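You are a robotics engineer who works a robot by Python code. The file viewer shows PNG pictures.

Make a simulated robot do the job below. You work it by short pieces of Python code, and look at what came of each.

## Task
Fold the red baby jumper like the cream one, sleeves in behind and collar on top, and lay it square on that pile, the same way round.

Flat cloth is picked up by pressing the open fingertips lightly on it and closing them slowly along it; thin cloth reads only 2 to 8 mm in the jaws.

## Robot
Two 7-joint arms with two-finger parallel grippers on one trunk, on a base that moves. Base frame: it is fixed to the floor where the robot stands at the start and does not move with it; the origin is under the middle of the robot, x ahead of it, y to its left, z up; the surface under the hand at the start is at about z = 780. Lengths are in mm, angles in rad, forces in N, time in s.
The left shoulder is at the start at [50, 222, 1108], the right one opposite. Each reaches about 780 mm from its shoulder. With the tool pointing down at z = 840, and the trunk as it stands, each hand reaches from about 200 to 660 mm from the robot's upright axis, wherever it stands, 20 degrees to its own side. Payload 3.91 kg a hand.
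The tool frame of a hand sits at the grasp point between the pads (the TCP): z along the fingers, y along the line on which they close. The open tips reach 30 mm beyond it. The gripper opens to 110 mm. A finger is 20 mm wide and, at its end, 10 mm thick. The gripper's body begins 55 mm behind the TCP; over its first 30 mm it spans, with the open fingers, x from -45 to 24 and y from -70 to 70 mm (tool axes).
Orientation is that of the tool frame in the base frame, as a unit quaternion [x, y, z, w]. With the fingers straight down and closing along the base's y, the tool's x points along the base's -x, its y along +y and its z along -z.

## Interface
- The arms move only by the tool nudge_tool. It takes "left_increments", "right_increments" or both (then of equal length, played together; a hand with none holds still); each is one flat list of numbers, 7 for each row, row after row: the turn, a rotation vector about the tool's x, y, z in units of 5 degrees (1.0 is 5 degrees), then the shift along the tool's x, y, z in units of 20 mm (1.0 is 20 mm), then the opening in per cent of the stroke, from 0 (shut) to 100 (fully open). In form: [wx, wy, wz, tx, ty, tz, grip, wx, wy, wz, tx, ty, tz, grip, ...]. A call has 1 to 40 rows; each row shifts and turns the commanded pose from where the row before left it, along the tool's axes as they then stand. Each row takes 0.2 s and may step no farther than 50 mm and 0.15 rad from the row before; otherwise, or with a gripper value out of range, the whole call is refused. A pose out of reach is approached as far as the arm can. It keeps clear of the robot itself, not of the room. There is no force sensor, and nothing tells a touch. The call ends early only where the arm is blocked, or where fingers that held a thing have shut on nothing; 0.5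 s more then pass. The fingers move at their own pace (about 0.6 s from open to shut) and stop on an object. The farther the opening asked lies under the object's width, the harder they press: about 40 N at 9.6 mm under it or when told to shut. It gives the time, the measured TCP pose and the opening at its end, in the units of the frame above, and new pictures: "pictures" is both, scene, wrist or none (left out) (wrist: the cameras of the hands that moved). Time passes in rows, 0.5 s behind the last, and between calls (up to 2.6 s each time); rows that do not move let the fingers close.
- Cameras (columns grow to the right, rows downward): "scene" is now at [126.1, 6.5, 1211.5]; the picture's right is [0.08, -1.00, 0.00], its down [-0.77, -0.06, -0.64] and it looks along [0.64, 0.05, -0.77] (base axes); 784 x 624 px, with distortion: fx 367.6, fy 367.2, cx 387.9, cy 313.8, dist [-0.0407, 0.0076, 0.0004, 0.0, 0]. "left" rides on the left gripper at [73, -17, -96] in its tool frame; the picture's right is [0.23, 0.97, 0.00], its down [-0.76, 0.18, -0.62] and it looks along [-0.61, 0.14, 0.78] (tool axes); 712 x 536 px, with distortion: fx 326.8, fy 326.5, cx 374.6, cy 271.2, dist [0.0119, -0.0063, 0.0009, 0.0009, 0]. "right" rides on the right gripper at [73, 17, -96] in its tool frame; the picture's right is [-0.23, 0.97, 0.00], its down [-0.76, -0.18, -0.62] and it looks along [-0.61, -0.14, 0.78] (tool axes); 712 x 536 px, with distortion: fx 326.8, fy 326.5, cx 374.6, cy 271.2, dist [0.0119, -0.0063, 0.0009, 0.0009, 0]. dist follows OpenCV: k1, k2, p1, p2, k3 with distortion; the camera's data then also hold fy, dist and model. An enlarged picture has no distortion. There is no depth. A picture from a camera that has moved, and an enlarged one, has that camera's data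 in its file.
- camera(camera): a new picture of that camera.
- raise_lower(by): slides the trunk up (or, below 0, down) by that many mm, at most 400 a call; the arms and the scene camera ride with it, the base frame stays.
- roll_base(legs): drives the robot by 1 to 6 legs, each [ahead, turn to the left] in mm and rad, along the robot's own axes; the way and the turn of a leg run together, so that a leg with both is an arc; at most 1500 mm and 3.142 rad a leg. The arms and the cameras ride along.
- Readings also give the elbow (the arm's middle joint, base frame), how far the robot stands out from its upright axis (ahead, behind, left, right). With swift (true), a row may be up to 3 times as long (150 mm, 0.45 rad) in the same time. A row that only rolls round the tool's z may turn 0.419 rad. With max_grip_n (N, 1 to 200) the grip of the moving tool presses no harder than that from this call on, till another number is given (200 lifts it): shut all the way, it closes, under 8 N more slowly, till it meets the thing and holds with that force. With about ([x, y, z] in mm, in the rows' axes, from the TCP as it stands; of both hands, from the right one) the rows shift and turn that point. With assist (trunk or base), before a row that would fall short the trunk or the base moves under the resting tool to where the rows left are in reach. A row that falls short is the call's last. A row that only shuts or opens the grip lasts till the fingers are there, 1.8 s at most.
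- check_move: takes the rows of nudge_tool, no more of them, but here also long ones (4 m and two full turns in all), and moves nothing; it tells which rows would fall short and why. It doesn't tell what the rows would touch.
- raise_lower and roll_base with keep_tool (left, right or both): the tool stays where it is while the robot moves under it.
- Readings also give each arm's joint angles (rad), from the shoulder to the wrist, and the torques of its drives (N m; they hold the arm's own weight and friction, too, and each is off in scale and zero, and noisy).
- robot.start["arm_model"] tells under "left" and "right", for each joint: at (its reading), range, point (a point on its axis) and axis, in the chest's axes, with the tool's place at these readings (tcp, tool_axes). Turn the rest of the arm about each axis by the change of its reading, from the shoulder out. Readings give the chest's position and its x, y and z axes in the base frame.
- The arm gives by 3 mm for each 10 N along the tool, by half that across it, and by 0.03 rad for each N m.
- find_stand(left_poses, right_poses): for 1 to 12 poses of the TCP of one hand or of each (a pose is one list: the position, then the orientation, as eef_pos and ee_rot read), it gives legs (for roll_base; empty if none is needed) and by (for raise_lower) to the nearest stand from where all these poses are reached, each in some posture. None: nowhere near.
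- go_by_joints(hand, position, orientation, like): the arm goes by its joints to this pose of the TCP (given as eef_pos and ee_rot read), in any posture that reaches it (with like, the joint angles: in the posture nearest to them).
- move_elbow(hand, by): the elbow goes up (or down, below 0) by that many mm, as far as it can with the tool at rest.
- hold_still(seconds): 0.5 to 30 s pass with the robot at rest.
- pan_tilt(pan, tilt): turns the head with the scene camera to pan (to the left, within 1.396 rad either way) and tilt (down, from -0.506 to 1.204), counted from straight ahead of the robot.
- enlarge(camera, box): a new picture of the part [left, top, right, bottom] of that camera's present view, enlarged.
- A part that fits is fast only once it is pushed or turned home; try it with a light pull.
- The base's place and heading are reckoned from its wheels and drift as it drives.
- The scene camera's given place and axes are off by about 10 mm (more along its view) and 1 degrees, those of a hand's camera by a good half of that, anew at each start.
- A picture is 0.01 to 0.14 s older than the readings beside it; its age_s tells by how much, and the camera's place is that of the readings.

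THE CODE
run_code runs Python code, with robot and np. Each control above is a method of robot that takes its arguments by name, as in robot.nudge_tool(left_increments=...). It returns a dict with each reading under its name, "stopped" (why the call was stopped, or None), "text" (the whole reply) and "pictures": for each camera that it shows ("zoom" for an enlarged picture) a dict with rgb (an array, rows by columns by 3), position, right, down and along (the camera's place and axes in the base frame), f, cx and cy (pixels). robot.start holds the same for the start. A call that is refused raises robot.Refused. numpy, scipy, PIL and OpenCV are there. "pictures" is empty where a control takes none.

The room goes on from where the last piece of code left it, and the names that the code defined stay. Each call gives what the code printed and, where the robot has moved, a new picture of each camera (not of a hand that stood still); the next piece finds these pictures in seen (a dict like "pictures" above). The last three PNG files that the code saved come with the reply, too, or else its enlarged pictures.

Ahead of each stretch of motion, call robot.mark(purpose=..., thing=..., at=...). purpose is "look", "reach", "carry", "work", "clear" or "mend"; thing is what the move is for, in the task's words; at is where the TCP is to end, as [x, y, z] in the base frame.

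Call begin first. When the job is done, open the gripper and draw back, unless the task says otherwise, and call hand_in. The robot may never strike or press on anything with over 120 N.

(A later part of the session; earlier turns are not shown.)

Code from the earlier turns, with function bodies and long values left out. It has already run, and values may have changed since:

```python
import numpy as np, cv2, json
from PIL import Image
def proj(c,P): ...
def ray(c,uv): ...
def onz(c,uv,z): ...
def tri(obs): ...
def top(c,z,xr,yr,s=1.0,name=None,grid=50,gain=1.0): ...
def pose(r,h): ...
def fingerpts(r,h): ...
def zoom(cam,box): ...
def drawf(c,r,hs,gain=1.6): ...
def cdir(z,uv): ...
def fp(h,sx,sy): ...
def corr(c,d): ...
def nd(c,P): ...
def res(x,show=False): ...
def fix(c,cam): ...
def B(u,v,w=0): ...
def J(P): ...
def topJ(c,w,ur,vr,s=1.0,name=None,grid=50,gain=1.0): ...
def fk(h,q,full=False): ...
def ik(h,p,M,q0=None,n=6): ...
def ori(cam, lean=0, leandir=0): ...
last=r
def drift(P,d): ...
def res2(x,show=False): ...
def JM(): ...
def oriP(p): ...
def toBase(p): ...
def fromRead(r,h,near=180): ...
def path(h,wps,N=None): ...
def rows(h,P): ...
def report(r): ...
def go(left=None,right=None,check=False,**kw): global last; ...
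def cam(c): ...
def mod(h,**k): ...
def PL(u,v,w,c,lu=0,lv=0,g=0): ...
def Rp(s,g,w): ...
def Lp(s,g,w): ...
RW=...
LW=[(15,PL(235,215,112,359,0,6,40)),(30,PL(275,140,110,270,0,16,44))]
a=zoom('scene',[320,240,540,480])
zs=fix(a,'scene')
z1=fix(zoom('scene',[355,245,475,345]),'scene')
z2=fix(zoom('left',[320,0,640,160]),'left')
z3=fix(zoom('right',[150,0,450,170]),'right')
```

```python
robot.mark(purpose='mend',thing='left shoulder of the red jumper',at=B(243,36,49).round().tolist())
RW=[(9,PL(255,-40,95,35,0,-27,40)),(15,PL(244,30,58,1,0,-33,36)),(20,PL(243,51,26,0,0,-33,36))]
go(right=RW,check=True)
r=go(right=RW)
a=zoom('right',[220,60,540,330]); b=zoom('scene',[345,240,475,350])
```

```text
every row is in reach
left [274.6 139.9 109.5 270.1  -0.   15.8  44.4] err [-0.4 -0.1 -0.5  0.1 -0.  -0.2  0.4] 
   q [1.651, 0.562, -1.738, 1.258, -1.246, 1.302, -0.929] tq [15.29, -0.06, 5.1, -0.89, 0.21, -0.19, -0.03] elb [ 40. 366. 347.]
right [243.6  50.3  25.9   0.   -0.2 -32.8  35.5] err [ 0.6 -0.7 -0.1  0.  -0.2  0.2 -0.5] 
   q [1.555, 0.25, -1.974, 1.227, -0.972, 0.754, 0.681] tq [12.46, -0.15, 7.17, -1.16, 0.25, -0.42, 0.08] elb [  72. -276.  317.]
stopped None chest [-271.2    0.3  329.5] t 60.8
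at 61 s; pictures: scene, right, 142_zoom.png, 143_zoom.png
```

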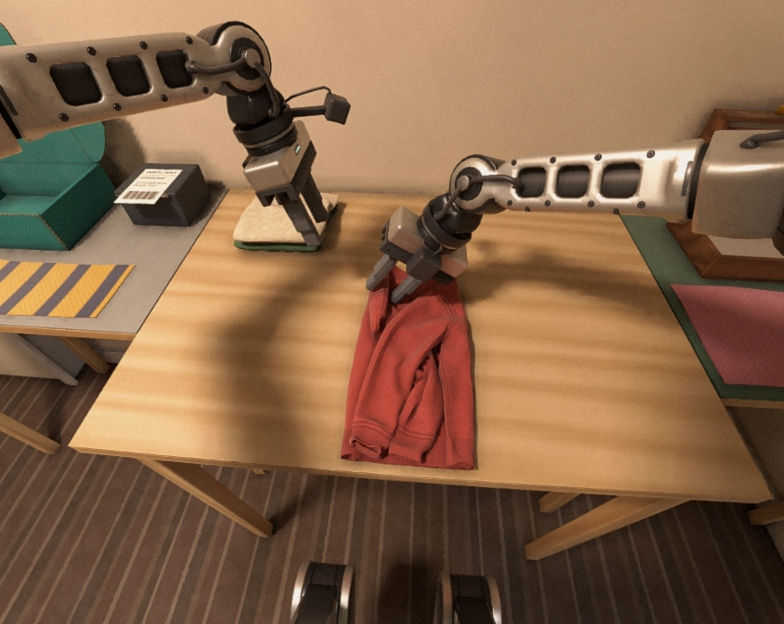

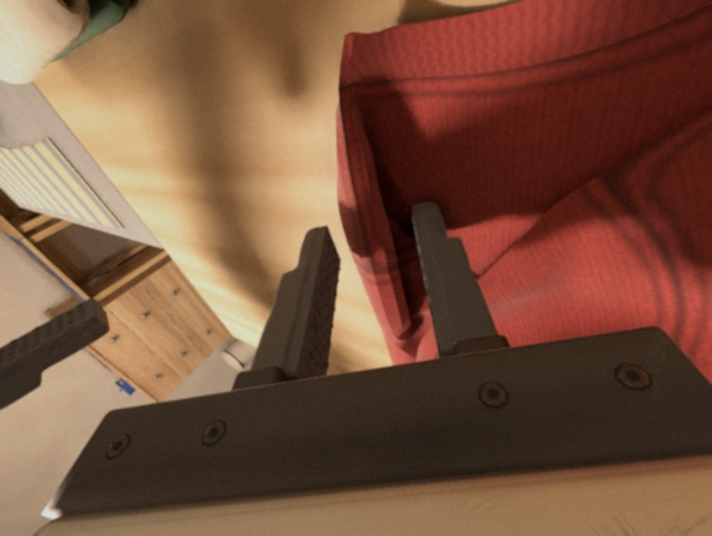

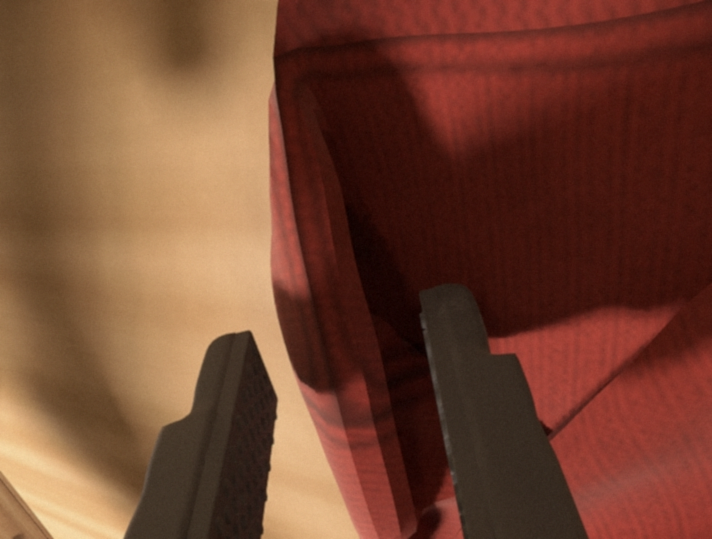

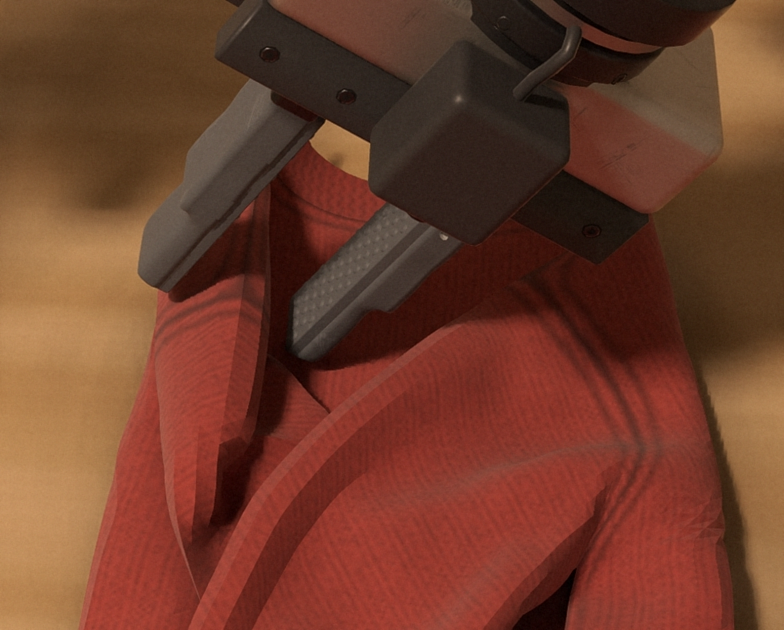

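```python
RW=[(2,PL(243,53,24,0,0,-33,16)),(4,PL(243,53,24,0,0,-33,0)),(12,PL(280,45,17,0,0,-46,0))]
go(right=RW,check=True)
r=go(right=RW)
a=zoom('right',[220,20,600,330]); b=zoom('scene',[330,240,500,480])
```

```text
every row is in reach
left [274.6 140.  109.5 270.1  -0.   15.8  44.4] err [-0.4 -0.  -0.5  0.1 -0.  -0.2  0.4] 
   q [1.651, 0.562, -1.738, 1.258, -1.246, 1.302, -0.929] tq [15.31, -0.18, 5.01, -0.75, 0.21, -0.17, -0.02] elb [ 40. 366. 347.]
right [280.8  44.3  16.8  -0.    0.1 -45.7   2.2] err [ 0.8 -0.7 -0.2 -0.   0.1  0.3  2.2] 
   q [1.346, 0.269, -1.745, 0.965, -0.817, 0.838, 0.3] tq [13.64, -0.25, 6.62, -0.18, 0.58, -0.31, 0.11] elb [  64. -281.  260.]
stopped None chest [-271.2    0.3  329.5] t 64.6
at 65 s; pictures: scene, right, 147_zoom.png, 148_zoom.png
```

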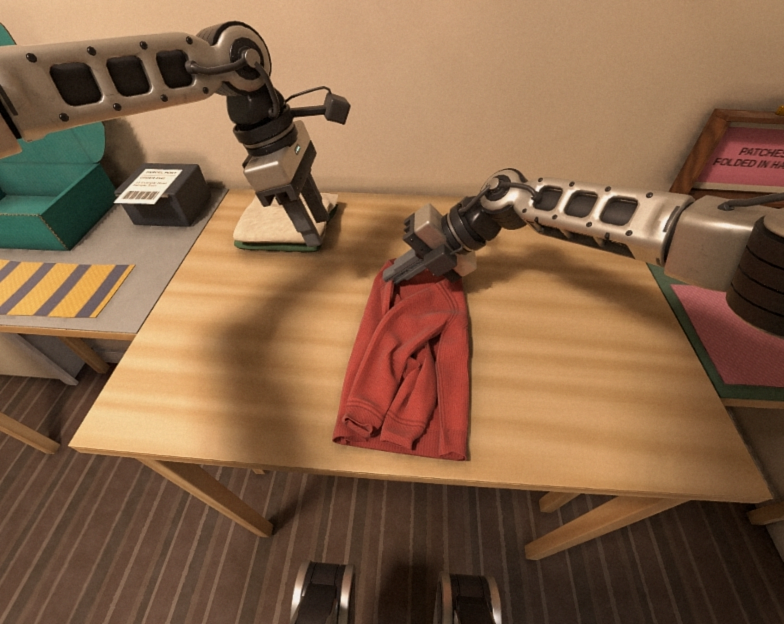

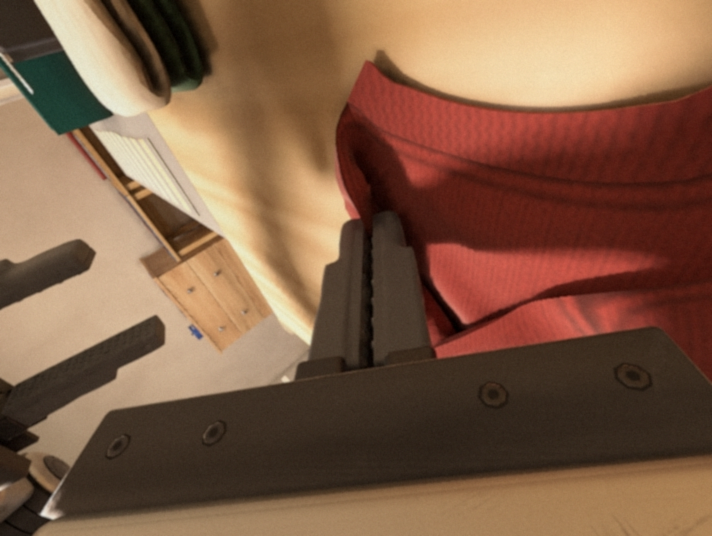

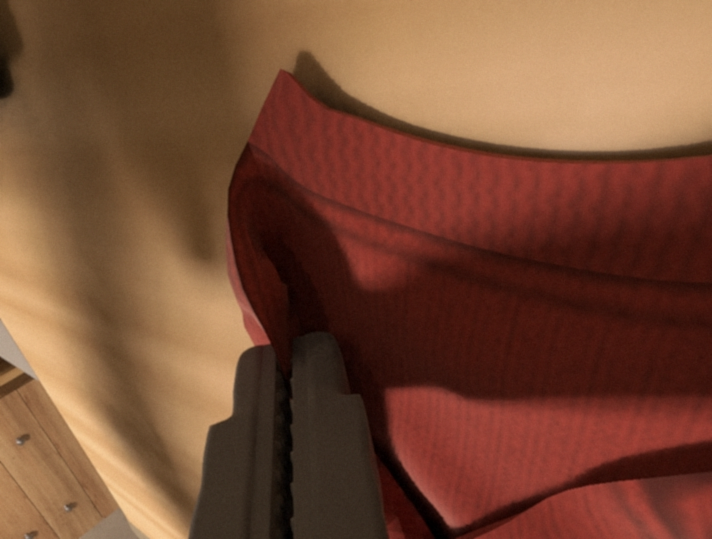

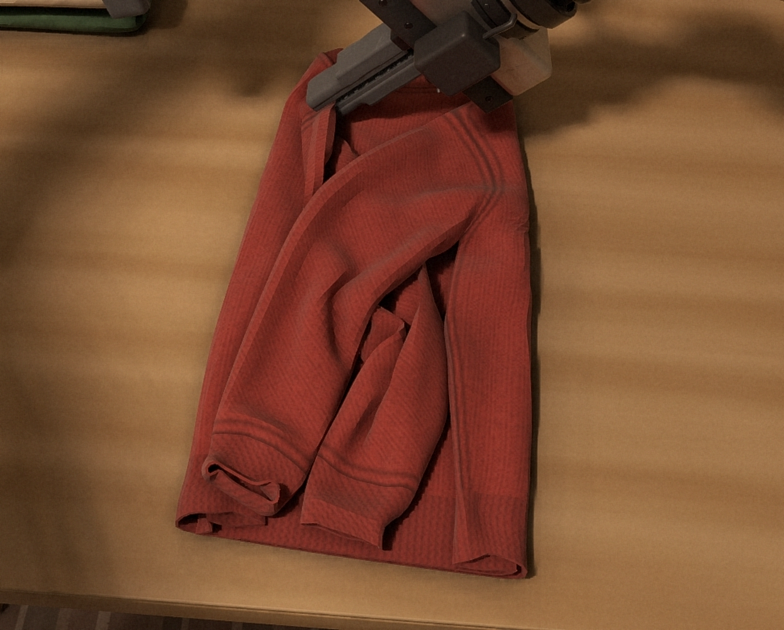

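```python
robot.mark(purpose='reach',thing='shoulders of the red jumper',at=B(295,-110,115).round().tolist())
RW=[(2,PL(280,44,18,0,0,-46,14)),(6,PL(281,8,52,4,0,-44,18)),(14,PL(290,-70,85,55,0,-28,32)),(21,PL(295,-105,85,87,0,-19,40))]
r=go(right=RW)
a=zoom('scene',[320,240,540,480]); zs=fix(a,'scene')
topJ(zs,8,(-30,370),(-170,170),3,'a.png',grid=20,gain=1.6)
z1=fix(zoom('scene',[355,240,480,340]),'scene'); z2=fix(zoom('left',[260,0,640,180]),'left'); z3=fix(zoom('right',[150,0,480,230]),'right')
Image.fromarray(np.clip(z1['rgb']*1.6,0,255).astype(np.uint8)).save('b.png')
Image.fromarray(np.clip(np.hstack([z2['rgb'],z3['rgb']])*1.25,0,255).astype(np.uint8)).save('c.png')
```

```text
left [274.6 140.  109.4 270.1  -0.   15.8  44.4] err [-0.4 -0.  -0.6  0.1 -0.  -0.2  0.4] 
   q [1.651, 0.562, -1.742, 1.258, -1.244, 1.299, -0.929] tq [15.44, -0.33, 5.03, -0.72, 0.21, -0.19, -0.02] elb [ 40. 366. 348.]
right [ 295.9 -105.5   85.2   86.8   -0.1  -19.1   38.9] err [ 0.9 -0.5  0.2 -0.2 -0.1 -0.1 -1.1] 
   q [1.599, 0.454, -1.765, 1.108, -1.187, 1.227, -0.935] tq [12.85, -0.21, 7.28, -1.0, 0.41, -0.13, 0.04] elb [  57. -333.  334.]
stopped None chest [-271.1    0.2  330.6] t 69.3
at 69 s; pictures: scene, right, a.png, b.png, c.png
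```

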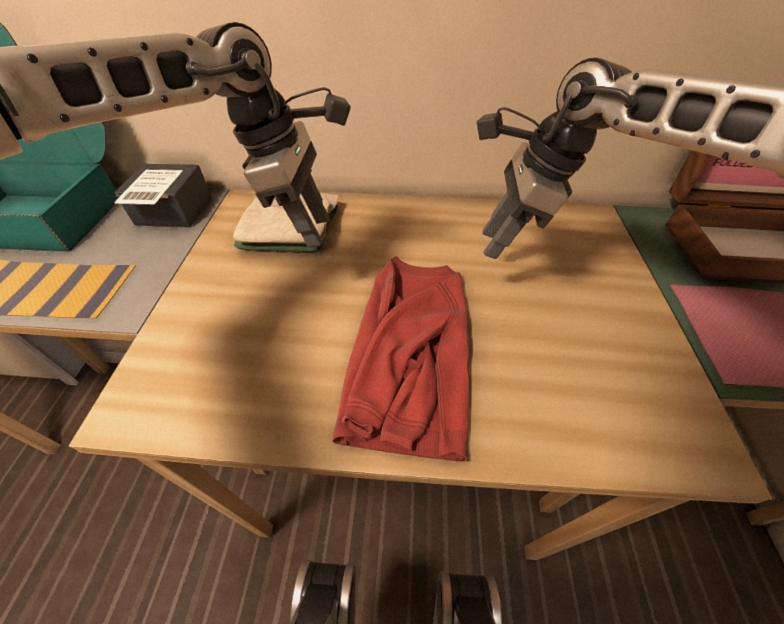

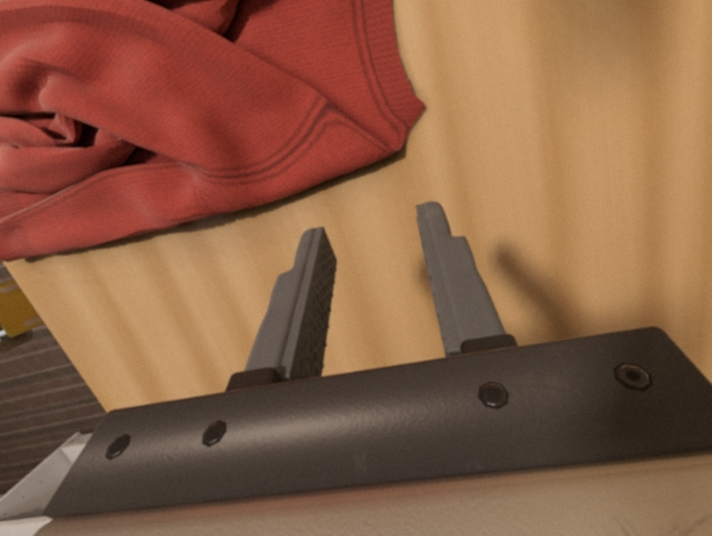

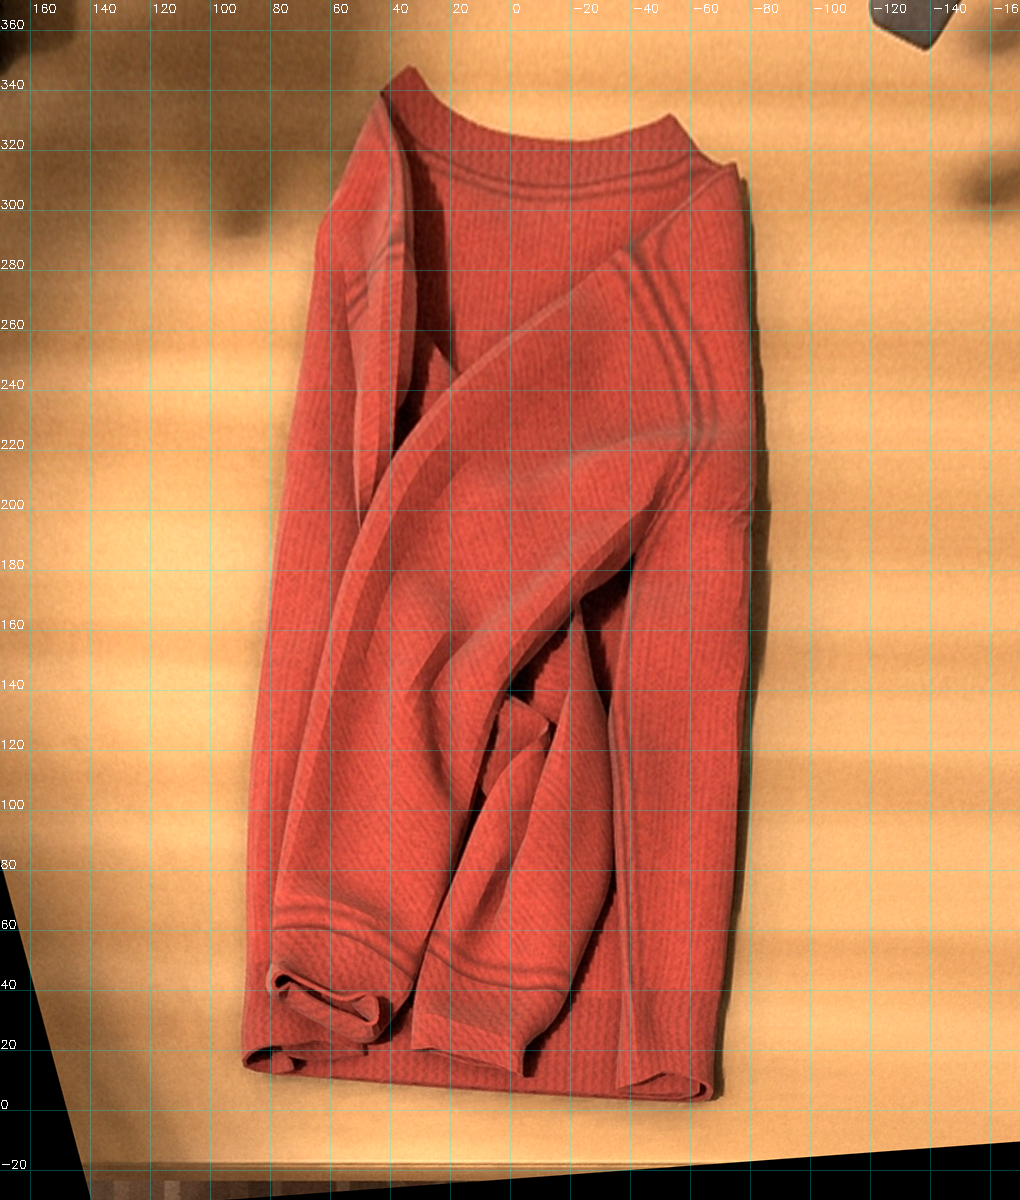

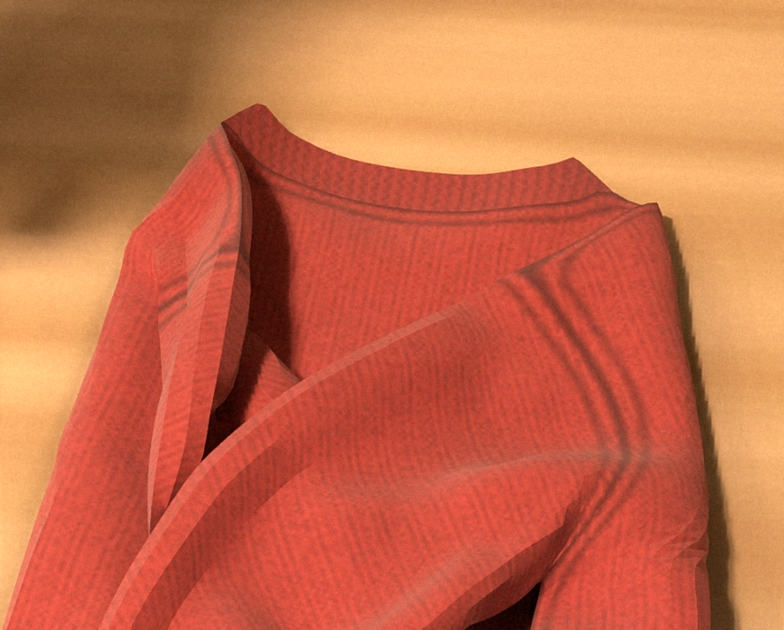

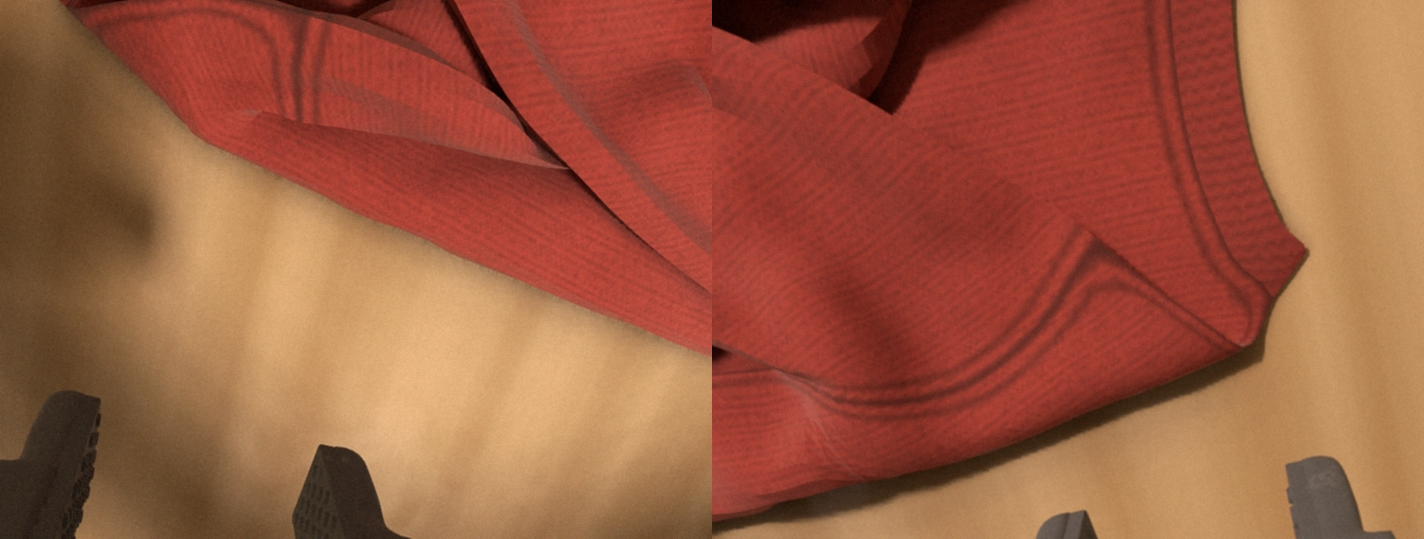

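```python
sc=fix(seen['scene'],'scene')
def toolpt(c,uv,h,y):
    p,Q=pose(last,h); o=Q.inv().apply(c['position']-p); d=Q.inv().apply(ray(c,uv)); return (o+d*(y-o[1])/d[1]).round()
print([toolpt(sc,uv,'right',0) for uv in [(478,120),(480,139),(499,113)]],[toolpt(sc,uv,'left',0) for uv in [(350,104),(345,125),(329,95)]])
for n,p,z,q in [('L seam top',(222,262),z2,(313,22)),('L outer',(133,232),z2,(200,137)),('R corner',(657,204),z3,(531,345)),('R collar tip',(574,158),z3,(595,251))]:
    P,e_=tri([(z1,p),(z,q)]); print(n,J(P).round(1),e_)
gl=np.array([316,46.]); gr=np.array([309,-62.])
LW=[(8,PL(*(gl+[-2,22]),52,266,0,29,42)),(12,PL(*(gl+[0,4]),22,266,0,30,42))]
RW=[(8,PL(*(gr+[0,-12]),42,86,0,-18,40)),(12,PL(*(gr+[0,-2]),20,86,0,-18,40))]
go(LW,RW,check=True)
```

```text
[array([ 101.,    0., -119.]), array([  88.,    0., -101.]), array([  83.,    0., -135.])] [array([ 102.,   -0., -121.]), array([  89.,    0., -101.]), array([  84.,    0., -135.])]
L seam top [262.4  36.3  31.5] [[5.5, -2.3], [0.1, 7.0]]
L outer [287.4  63.4  14.5] [[-3.6, 1.1], [-0.2, -3.7]]
R corner [312.8 -74.6  10.3] [[-1.6, -0.3], [0.1, 1.6]]
R collar tip [336.3 -55.    3.8] [[1.9, 0.6], [0.0, -2.2]]
every row is in reach
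at 69 s; pictures: scene
```

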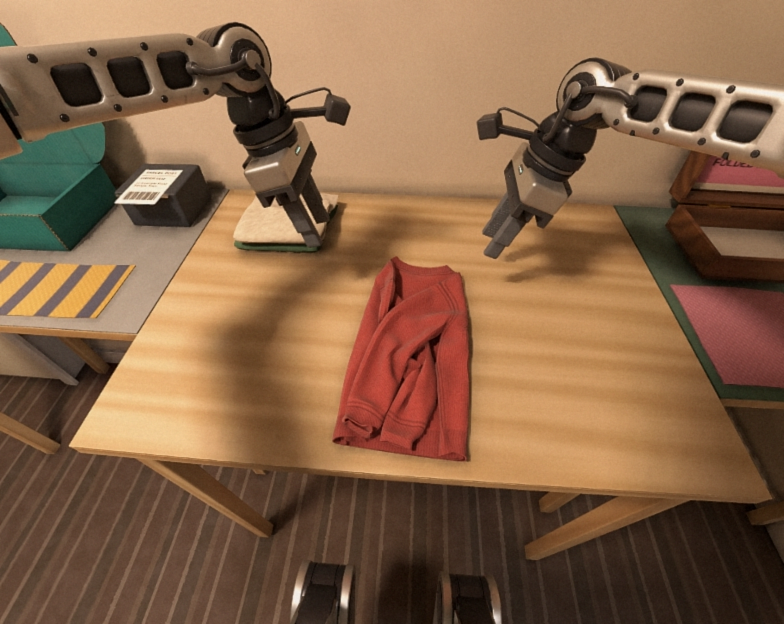

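```python
robot.mark(purpose='reach',thing='shoulders of the red jumper',at=B(316,59,35).round().tolist())
LW=[(8,PL(*(gl+[-2,22]),52,266,0,24,42)),(12,PL(*(gl+[0,3]),22,266,0,25,42))]
RW=[(8,PL(*(gr+[0,-12]),42,86,0,-17,40)),(12,PL(*(gr+[0,-2]),20,86,0,-17,40))]
r=go(LW,RW)
a=zoom('left',[220,60,540,330]); b=zoom('right',[220,60,540,330]); c=zoom('scene',[345,220,495,330])
```

```text
left [315.3  48.3  21.  265.9   0.2  25.   41.4] err [-0.7 -0.7 -1.  -0.1  0.2 -0.  -0.6] 
   q [1.405, 0.237, -1.663, 0.796, -1.194, 1.157, -1.206] tq [16.79, 0.26, 3.76, -0.01, 0.24, -0.27, 0.0] elb [ 68. 274. 280.]
right [310.1 -65.2  20.2  86.2  -0.2 -16.8  38.9] err [ 1.1 -1.2  0.2  0.2 -0.2  0.2 -1.1] 
   q [1.477, 0.255, -1.789, 0.878, -1.23, 1.162, -0.96] tq [13.55, -0.07, 5.74, -0.49, 0.15, -0.25, 0.1] elb [  71. -277.  298.]
stopped None chest [-271.     0.2  330.6] t 72.0
at 72 s; pictures: scene, right, left, 159_zoom.png, 160_zoom.png, 161_zoom.png
```

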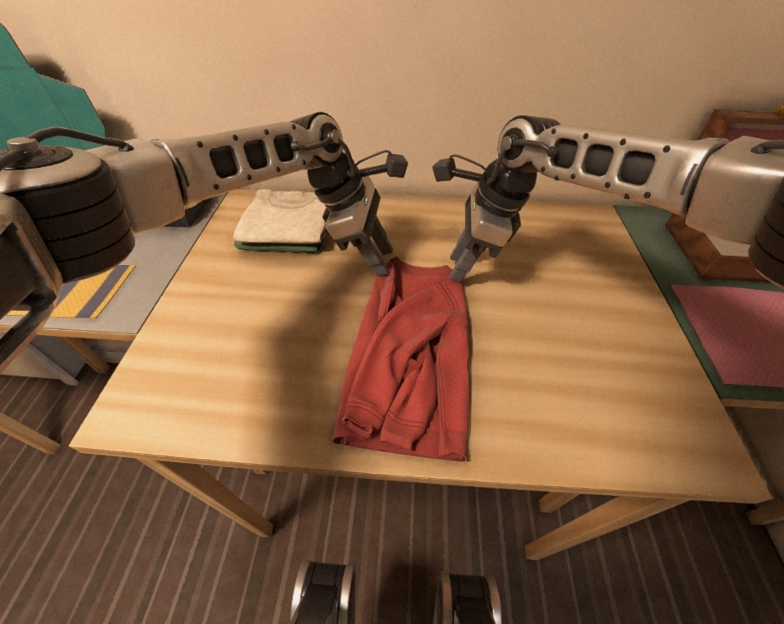

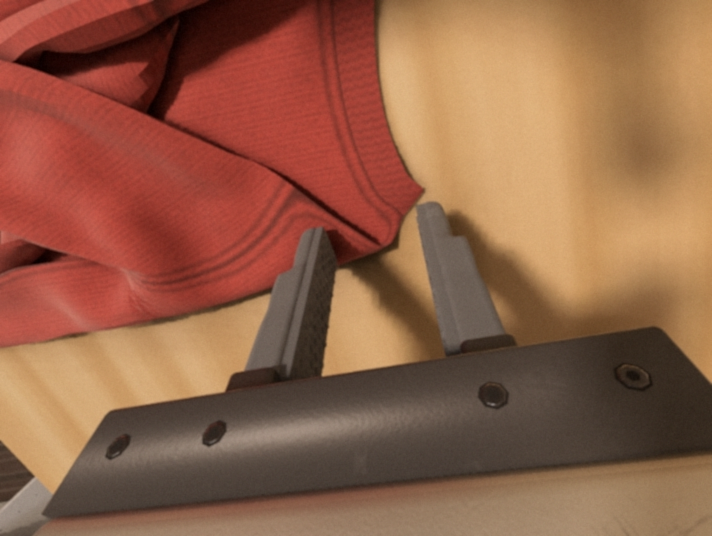

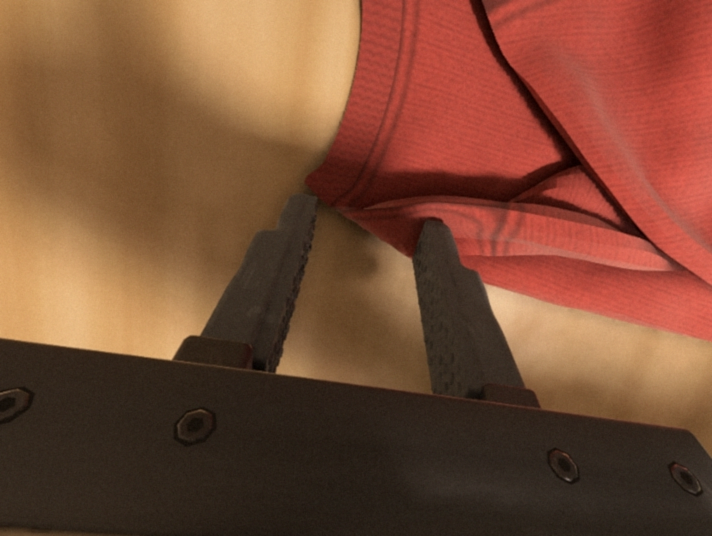

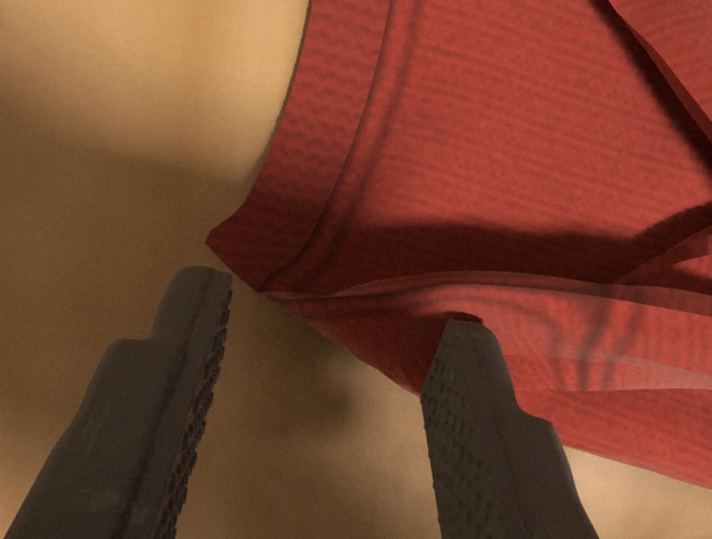

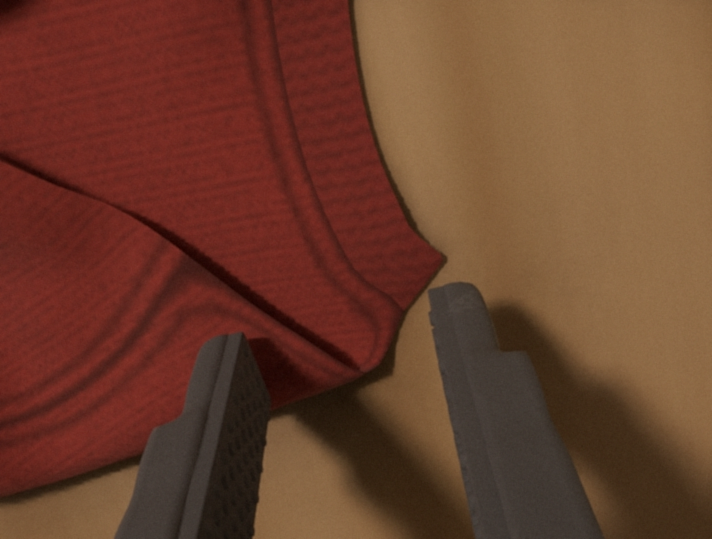

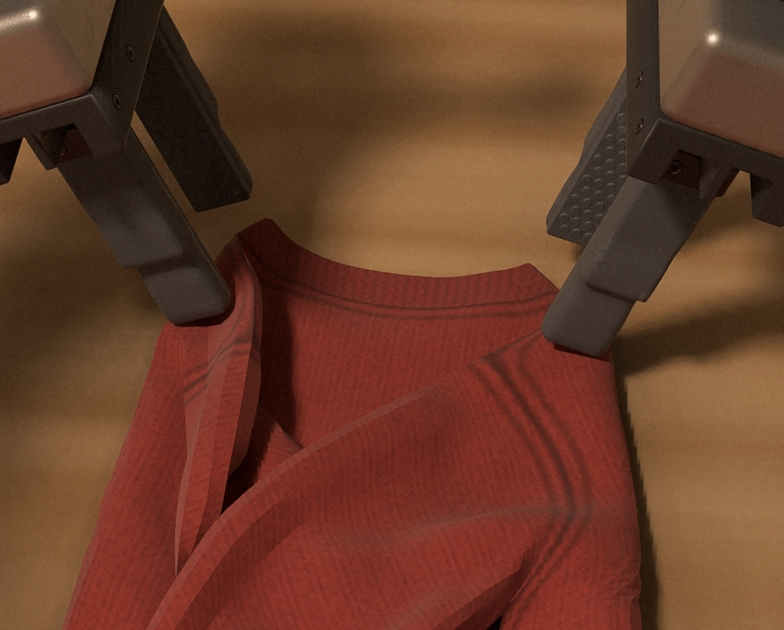

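```python
dS=np.array([np.cos(np.radians(-4)),np.sin(np.radians(-4))])
gl=np.array([314,48.]); gr=np.array([306,-63.])
def Lp(s,g,w): return PL(*(gl-s*dS),w,266,0,25,g)
def Rp(s,g,w): return PL(*(gr-s*dS),w,86,0,-17,g)
LW=[(4,Lp(0,42,7.5)),(5,Lp(3,42,7.3)),(9,Lp(16,14,7.3)),(10,Lp(18.5,0,7.3)),(12,Lp(19,0,7.6))]
RW=[(4,Rp(0,40,5.5)),(5,Rp(3,40,5.3)),(9,Rp(15,14,5.3)),(10,Rp(17.5,0,5.3)),(12,Rp(18,0,5.6))]
r=go(LW,RW)
a=zoom('left',[220,60,540,330]); b=zoom('right',[220,60,540,330]); c=zoom('scene',[345,230,495,340])
```

```text
left [295.3  48.5   8.9 265.9  -0.3  25.1   4.4] err [ 0.2 -0.9  1.3 -0.1 -0.3  0.1  4.4] 
   q [1.391, 0.318, -1.686, 0.967, -1.23, 1.082, -1.121] tq [14.26, 0.38, 3.3, 0.1, 0.15, 0.09, -0.02] elb [ 62. 298. 276.]
right [290.2 -61.6   8.7  86.1  -0.3 -17.    5.9] err [ 2.2  0.1  3.1  0.1 -0.3  0.   5.9] 
   q [1.471, 0.309, -1.81, 1.018, -1.265, 1.105, -0.876] tq [10.11, 0.32, 3.16, 0.01, 0.02, 0.28, 0.12] elb [  67. -293.  297.]
stopped None chest [-271.7    0.3  330.6] t 74.8
at 75 s; pictures: scene, right, left, 164_zoom.png, 165_zoom.png, 166_zoom.png
```

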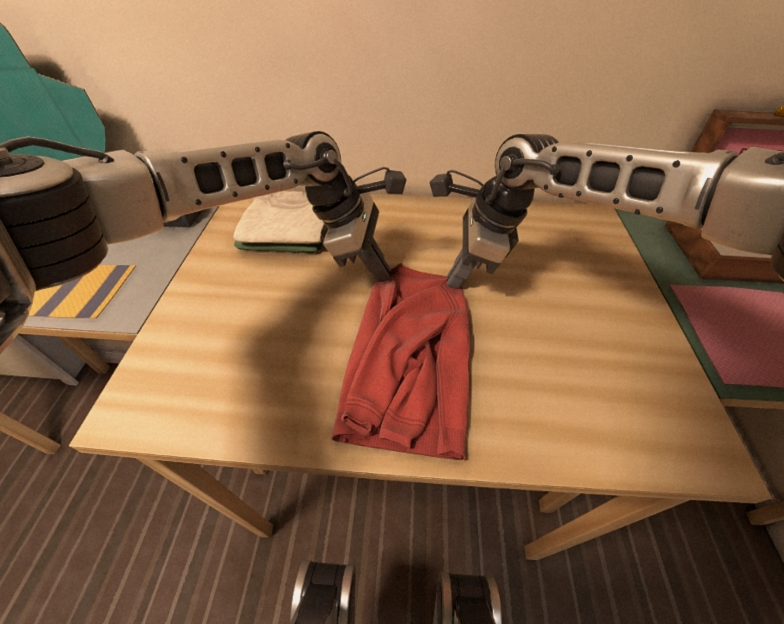

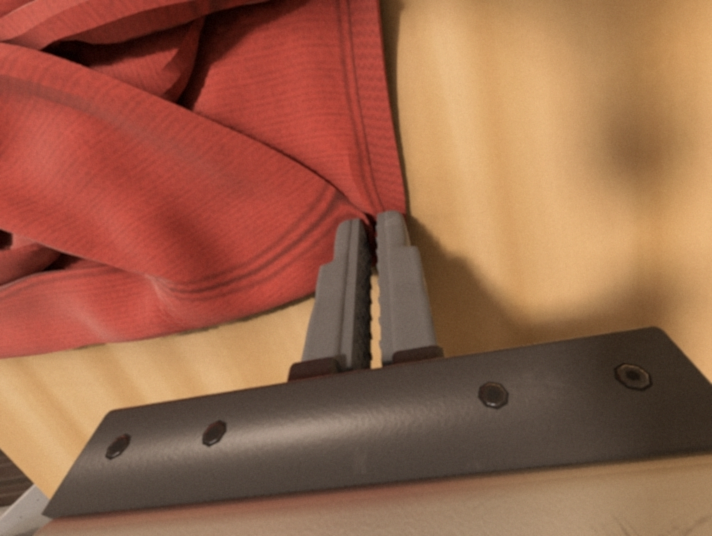

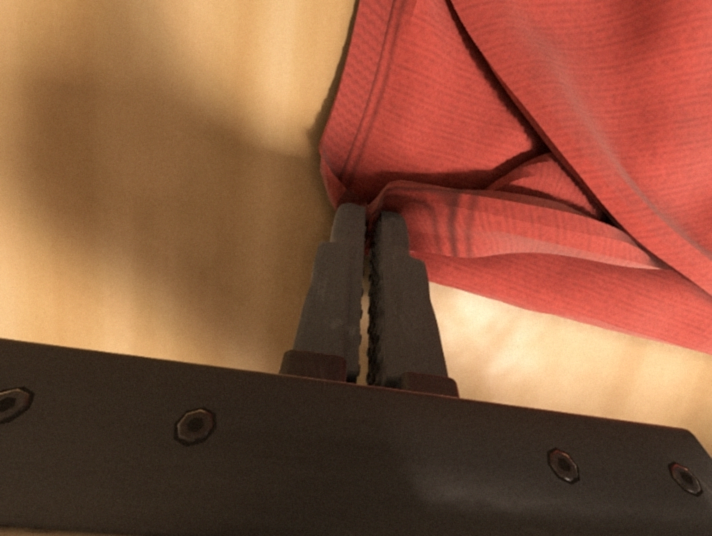

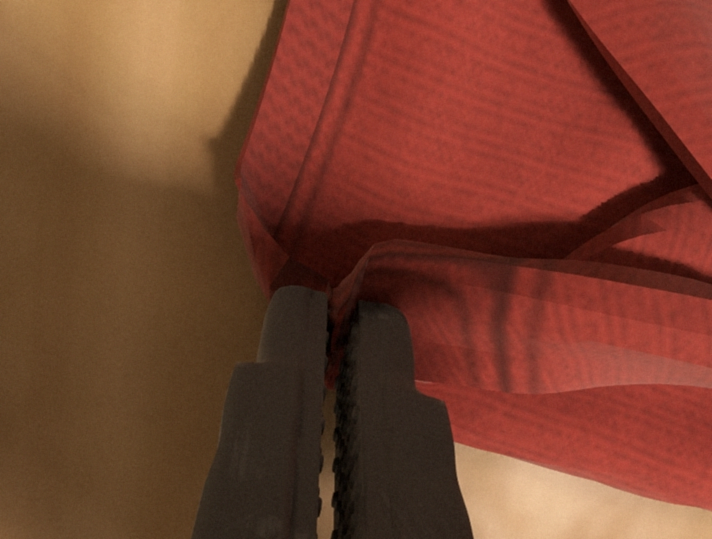

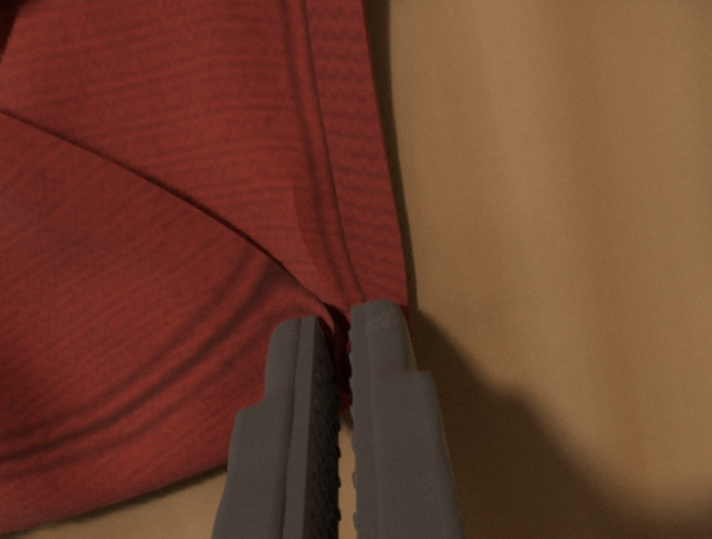

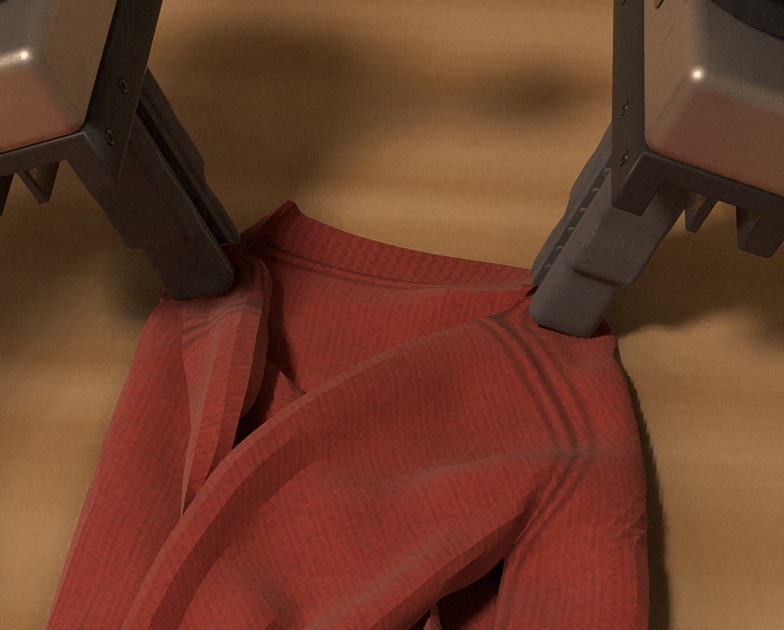

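```python
H0=np.array([10,11.]); dT=np.array([-dS[1],dS[0]])
def SL(s,t,w,lu,g=0,lv=25): return PL(*(H0+s*dS+t*dT),w,266,lu,lv,g)
def SR(s,t,w,lu,g=0,lv=-18): return PL(*(H0+s*dS+t*dT),w,86,lu,lv,g)
arc=[(4,276,40,-2),(9,238,92,-10),(14,175,118,-20),(19,112,100,-30),(25,62,46,-38)]
LW=[(n,SL(s,59,w,lu)) for n,s,w,lu in arc]; RW=[(n,SR(s,-56,w,lu)) for n,s,w,lu in arc]
go(LW,RW,check=True)
robot.mark(purpose='work',thing='collar end of the red jumper',at=B(108,70,124).round().tolist())
r=go(LW[:4],RW[:4])
c=zoom('scene',[300,250,520,480])
```

```text
left hand would fall short: row 24 (row 24: joint 4, 5 at its end (1 is at the shoulder); short by 8.0 mm and 0.017 rad; another posture of the arm reaches the last pose; with assist the robot looks for a place from which the rows are in reach)
left [126.2  61.7  99.4 266.2 -29.9  25.1   2.2] err [ 0.3 -0.4 -0.6  0.2  0.1  0.1  2.2] 
   q [1.609, 0.834, -1.869, 2.363, -2.356, 0.963, 0.155] tq [9.83, 0.41, 4.47, 0.42, -0.45, -0.13, -0.03] elb [ -9. 431. 333.]
right [118.3 -53.1  99.3  86.  -29.9 -17.8   2.6] err [ 0.5 -0.4 -0.7  0.   0.1  0.2  2.6] 
   q [1.759, 0.672, -1.977, 2.367, -2.304, 1.08, 0.436] tq [8.11, -0.15, 6.36, -0.18, -0.85, 0.07, 0.1] elb [  22. -391.  369.]
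stopped None chest [-271.1    0.3  330.8] t 78.9
at 79 s; pictures: scene, right, left, 170_zoom.png
```

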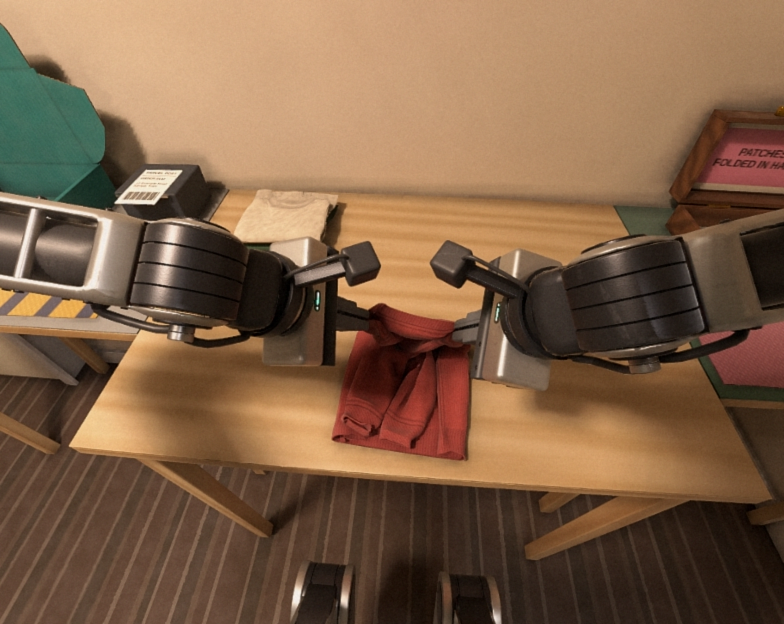

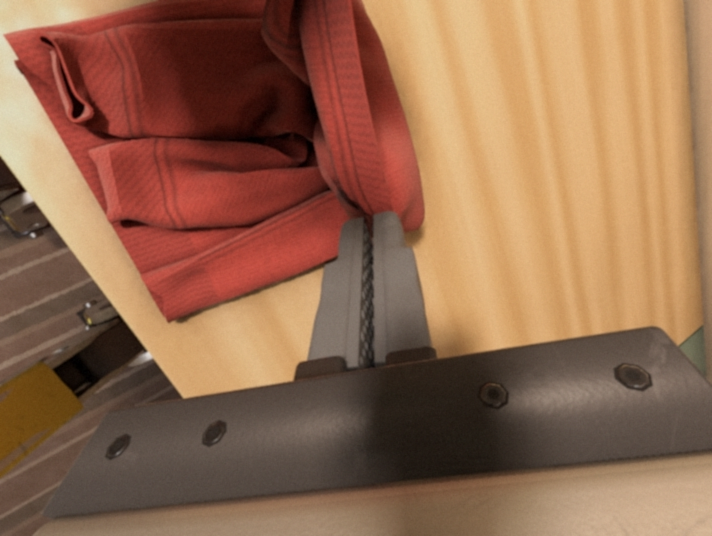

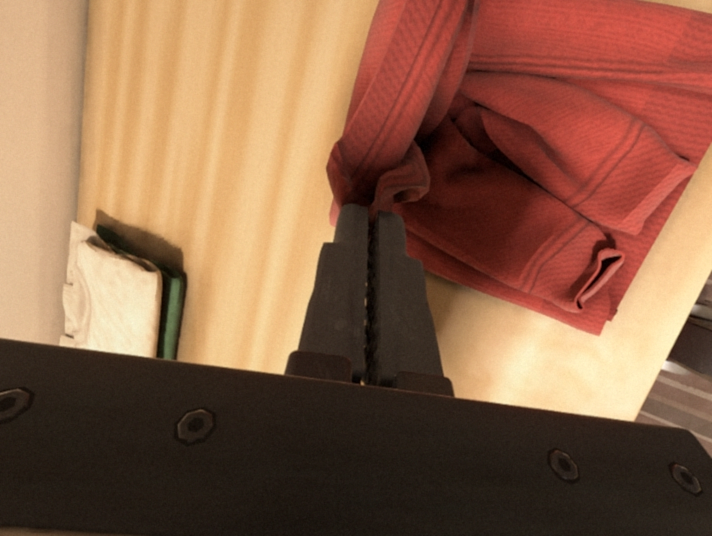

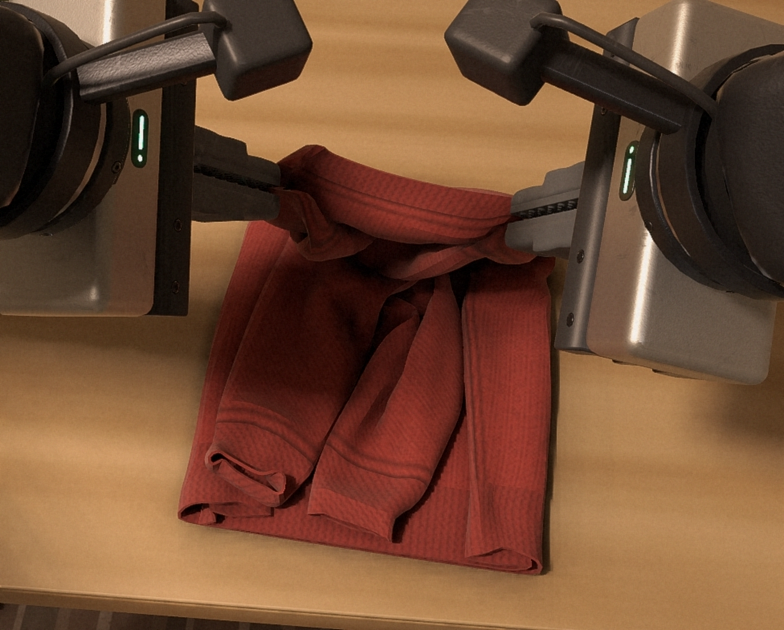

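```python
arc=[(5,78,70,-27),(10,55,42,-24)]
LW=[(n,SL(s,59,w,lu)) for n,s,w,lu in arc]; RW=[(n,SR(s,-56,w,lu)) for n,s,w,lu in arc]
rr=go(LW,RW,check=True)
if 'every row' in rr['text']:
    robot.mark(purpose='work',thing='collar end of the red jumper',at=B(57,78,67).round().tolist())
    r=go(LW,RW)
    c=zoom('scene',[300,280,520,500])
```

```text
every row is in reach
left [ 68.7  65.2  40.7 266.  -24.3  25.    2.2] err [-0.2 -0.8 -1.3  0.  -0.3  0.   2.2] 
   q [1.464, 0.845, -1.963, 2.438, -2.534, 0.976, 0.246] tq [9.38, 0.27, 3.76, 2.03, -0.27, -0.14, -0.02] elb [-13. 434. 298.]
right [ 62.  -49.4  41.2  85.9 -24.3 -17.8   2.6] err [ 1.  -0.7 -0.8 -0.1 -0.3  0.2  2.6] 
   q [1.604, 0.623, -2.053, 2.431, -2.466, 1.127, 0.571] tq [7.63, -0.12, 5.54, 0.79, -0.68, 0.06, 0.08] elb [  33. -380.  327.]
stopped None chest [-271.     0.2  328.5] t 81.4
at 81 s; pictures: scene, right, left, 174_zoom.png
```

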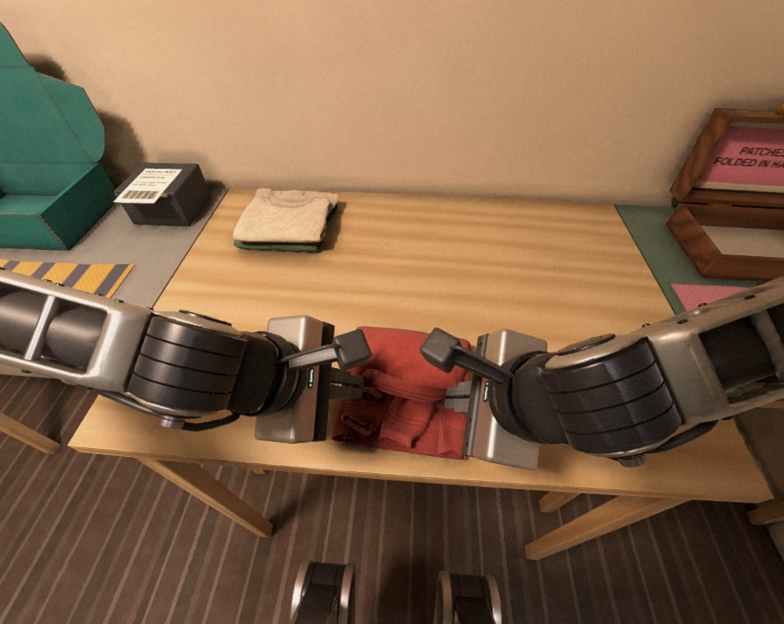

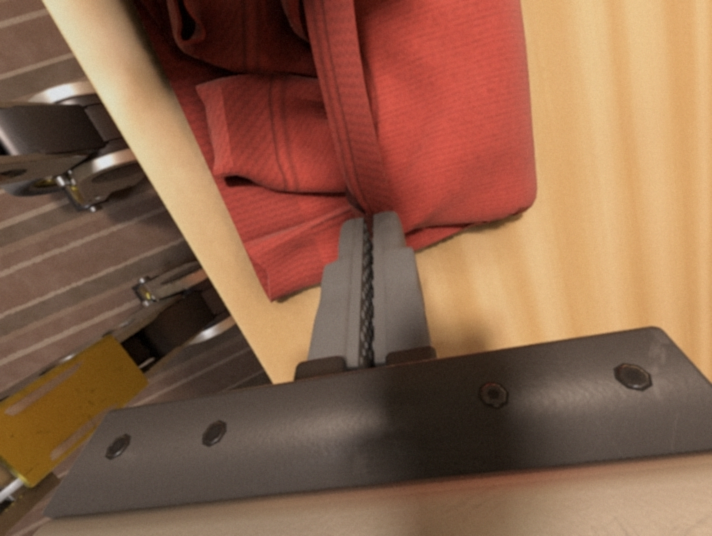

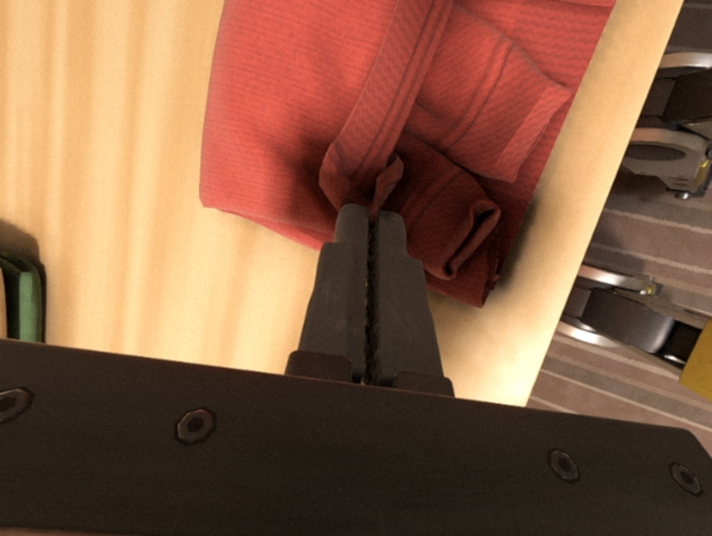

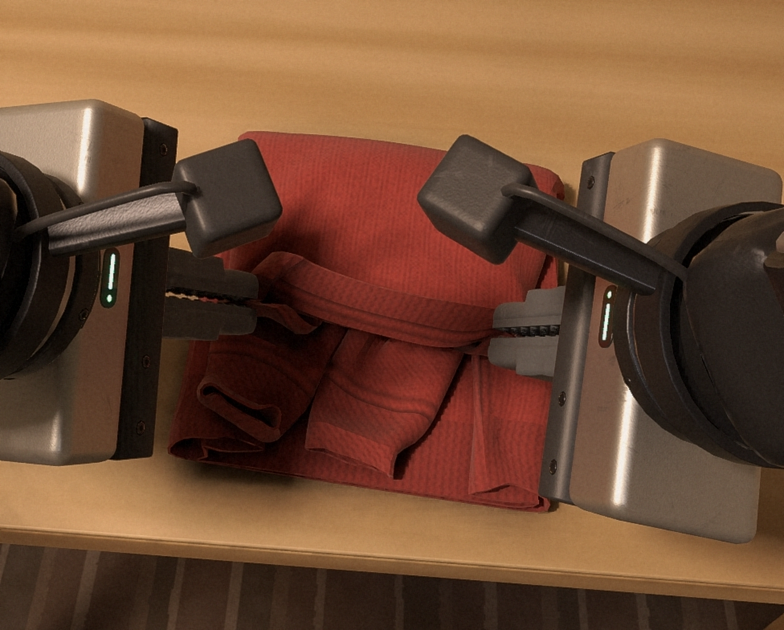

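```python
zs=fix(c,'scene'); lc=fix(seen['left'],'left'); rc=fix(seen['right'],'right')
ims=[topJ(k,22,(-20,230),(-110,120),2.6,None,grid=20,gain=g) for k,g in ((zs,1.6),(lc,1.2),(rc,1.2))]
Image.fromarray(np.hstack(ims)).save('a.png')
```

```text
at 81 s; pictures: a.png
```

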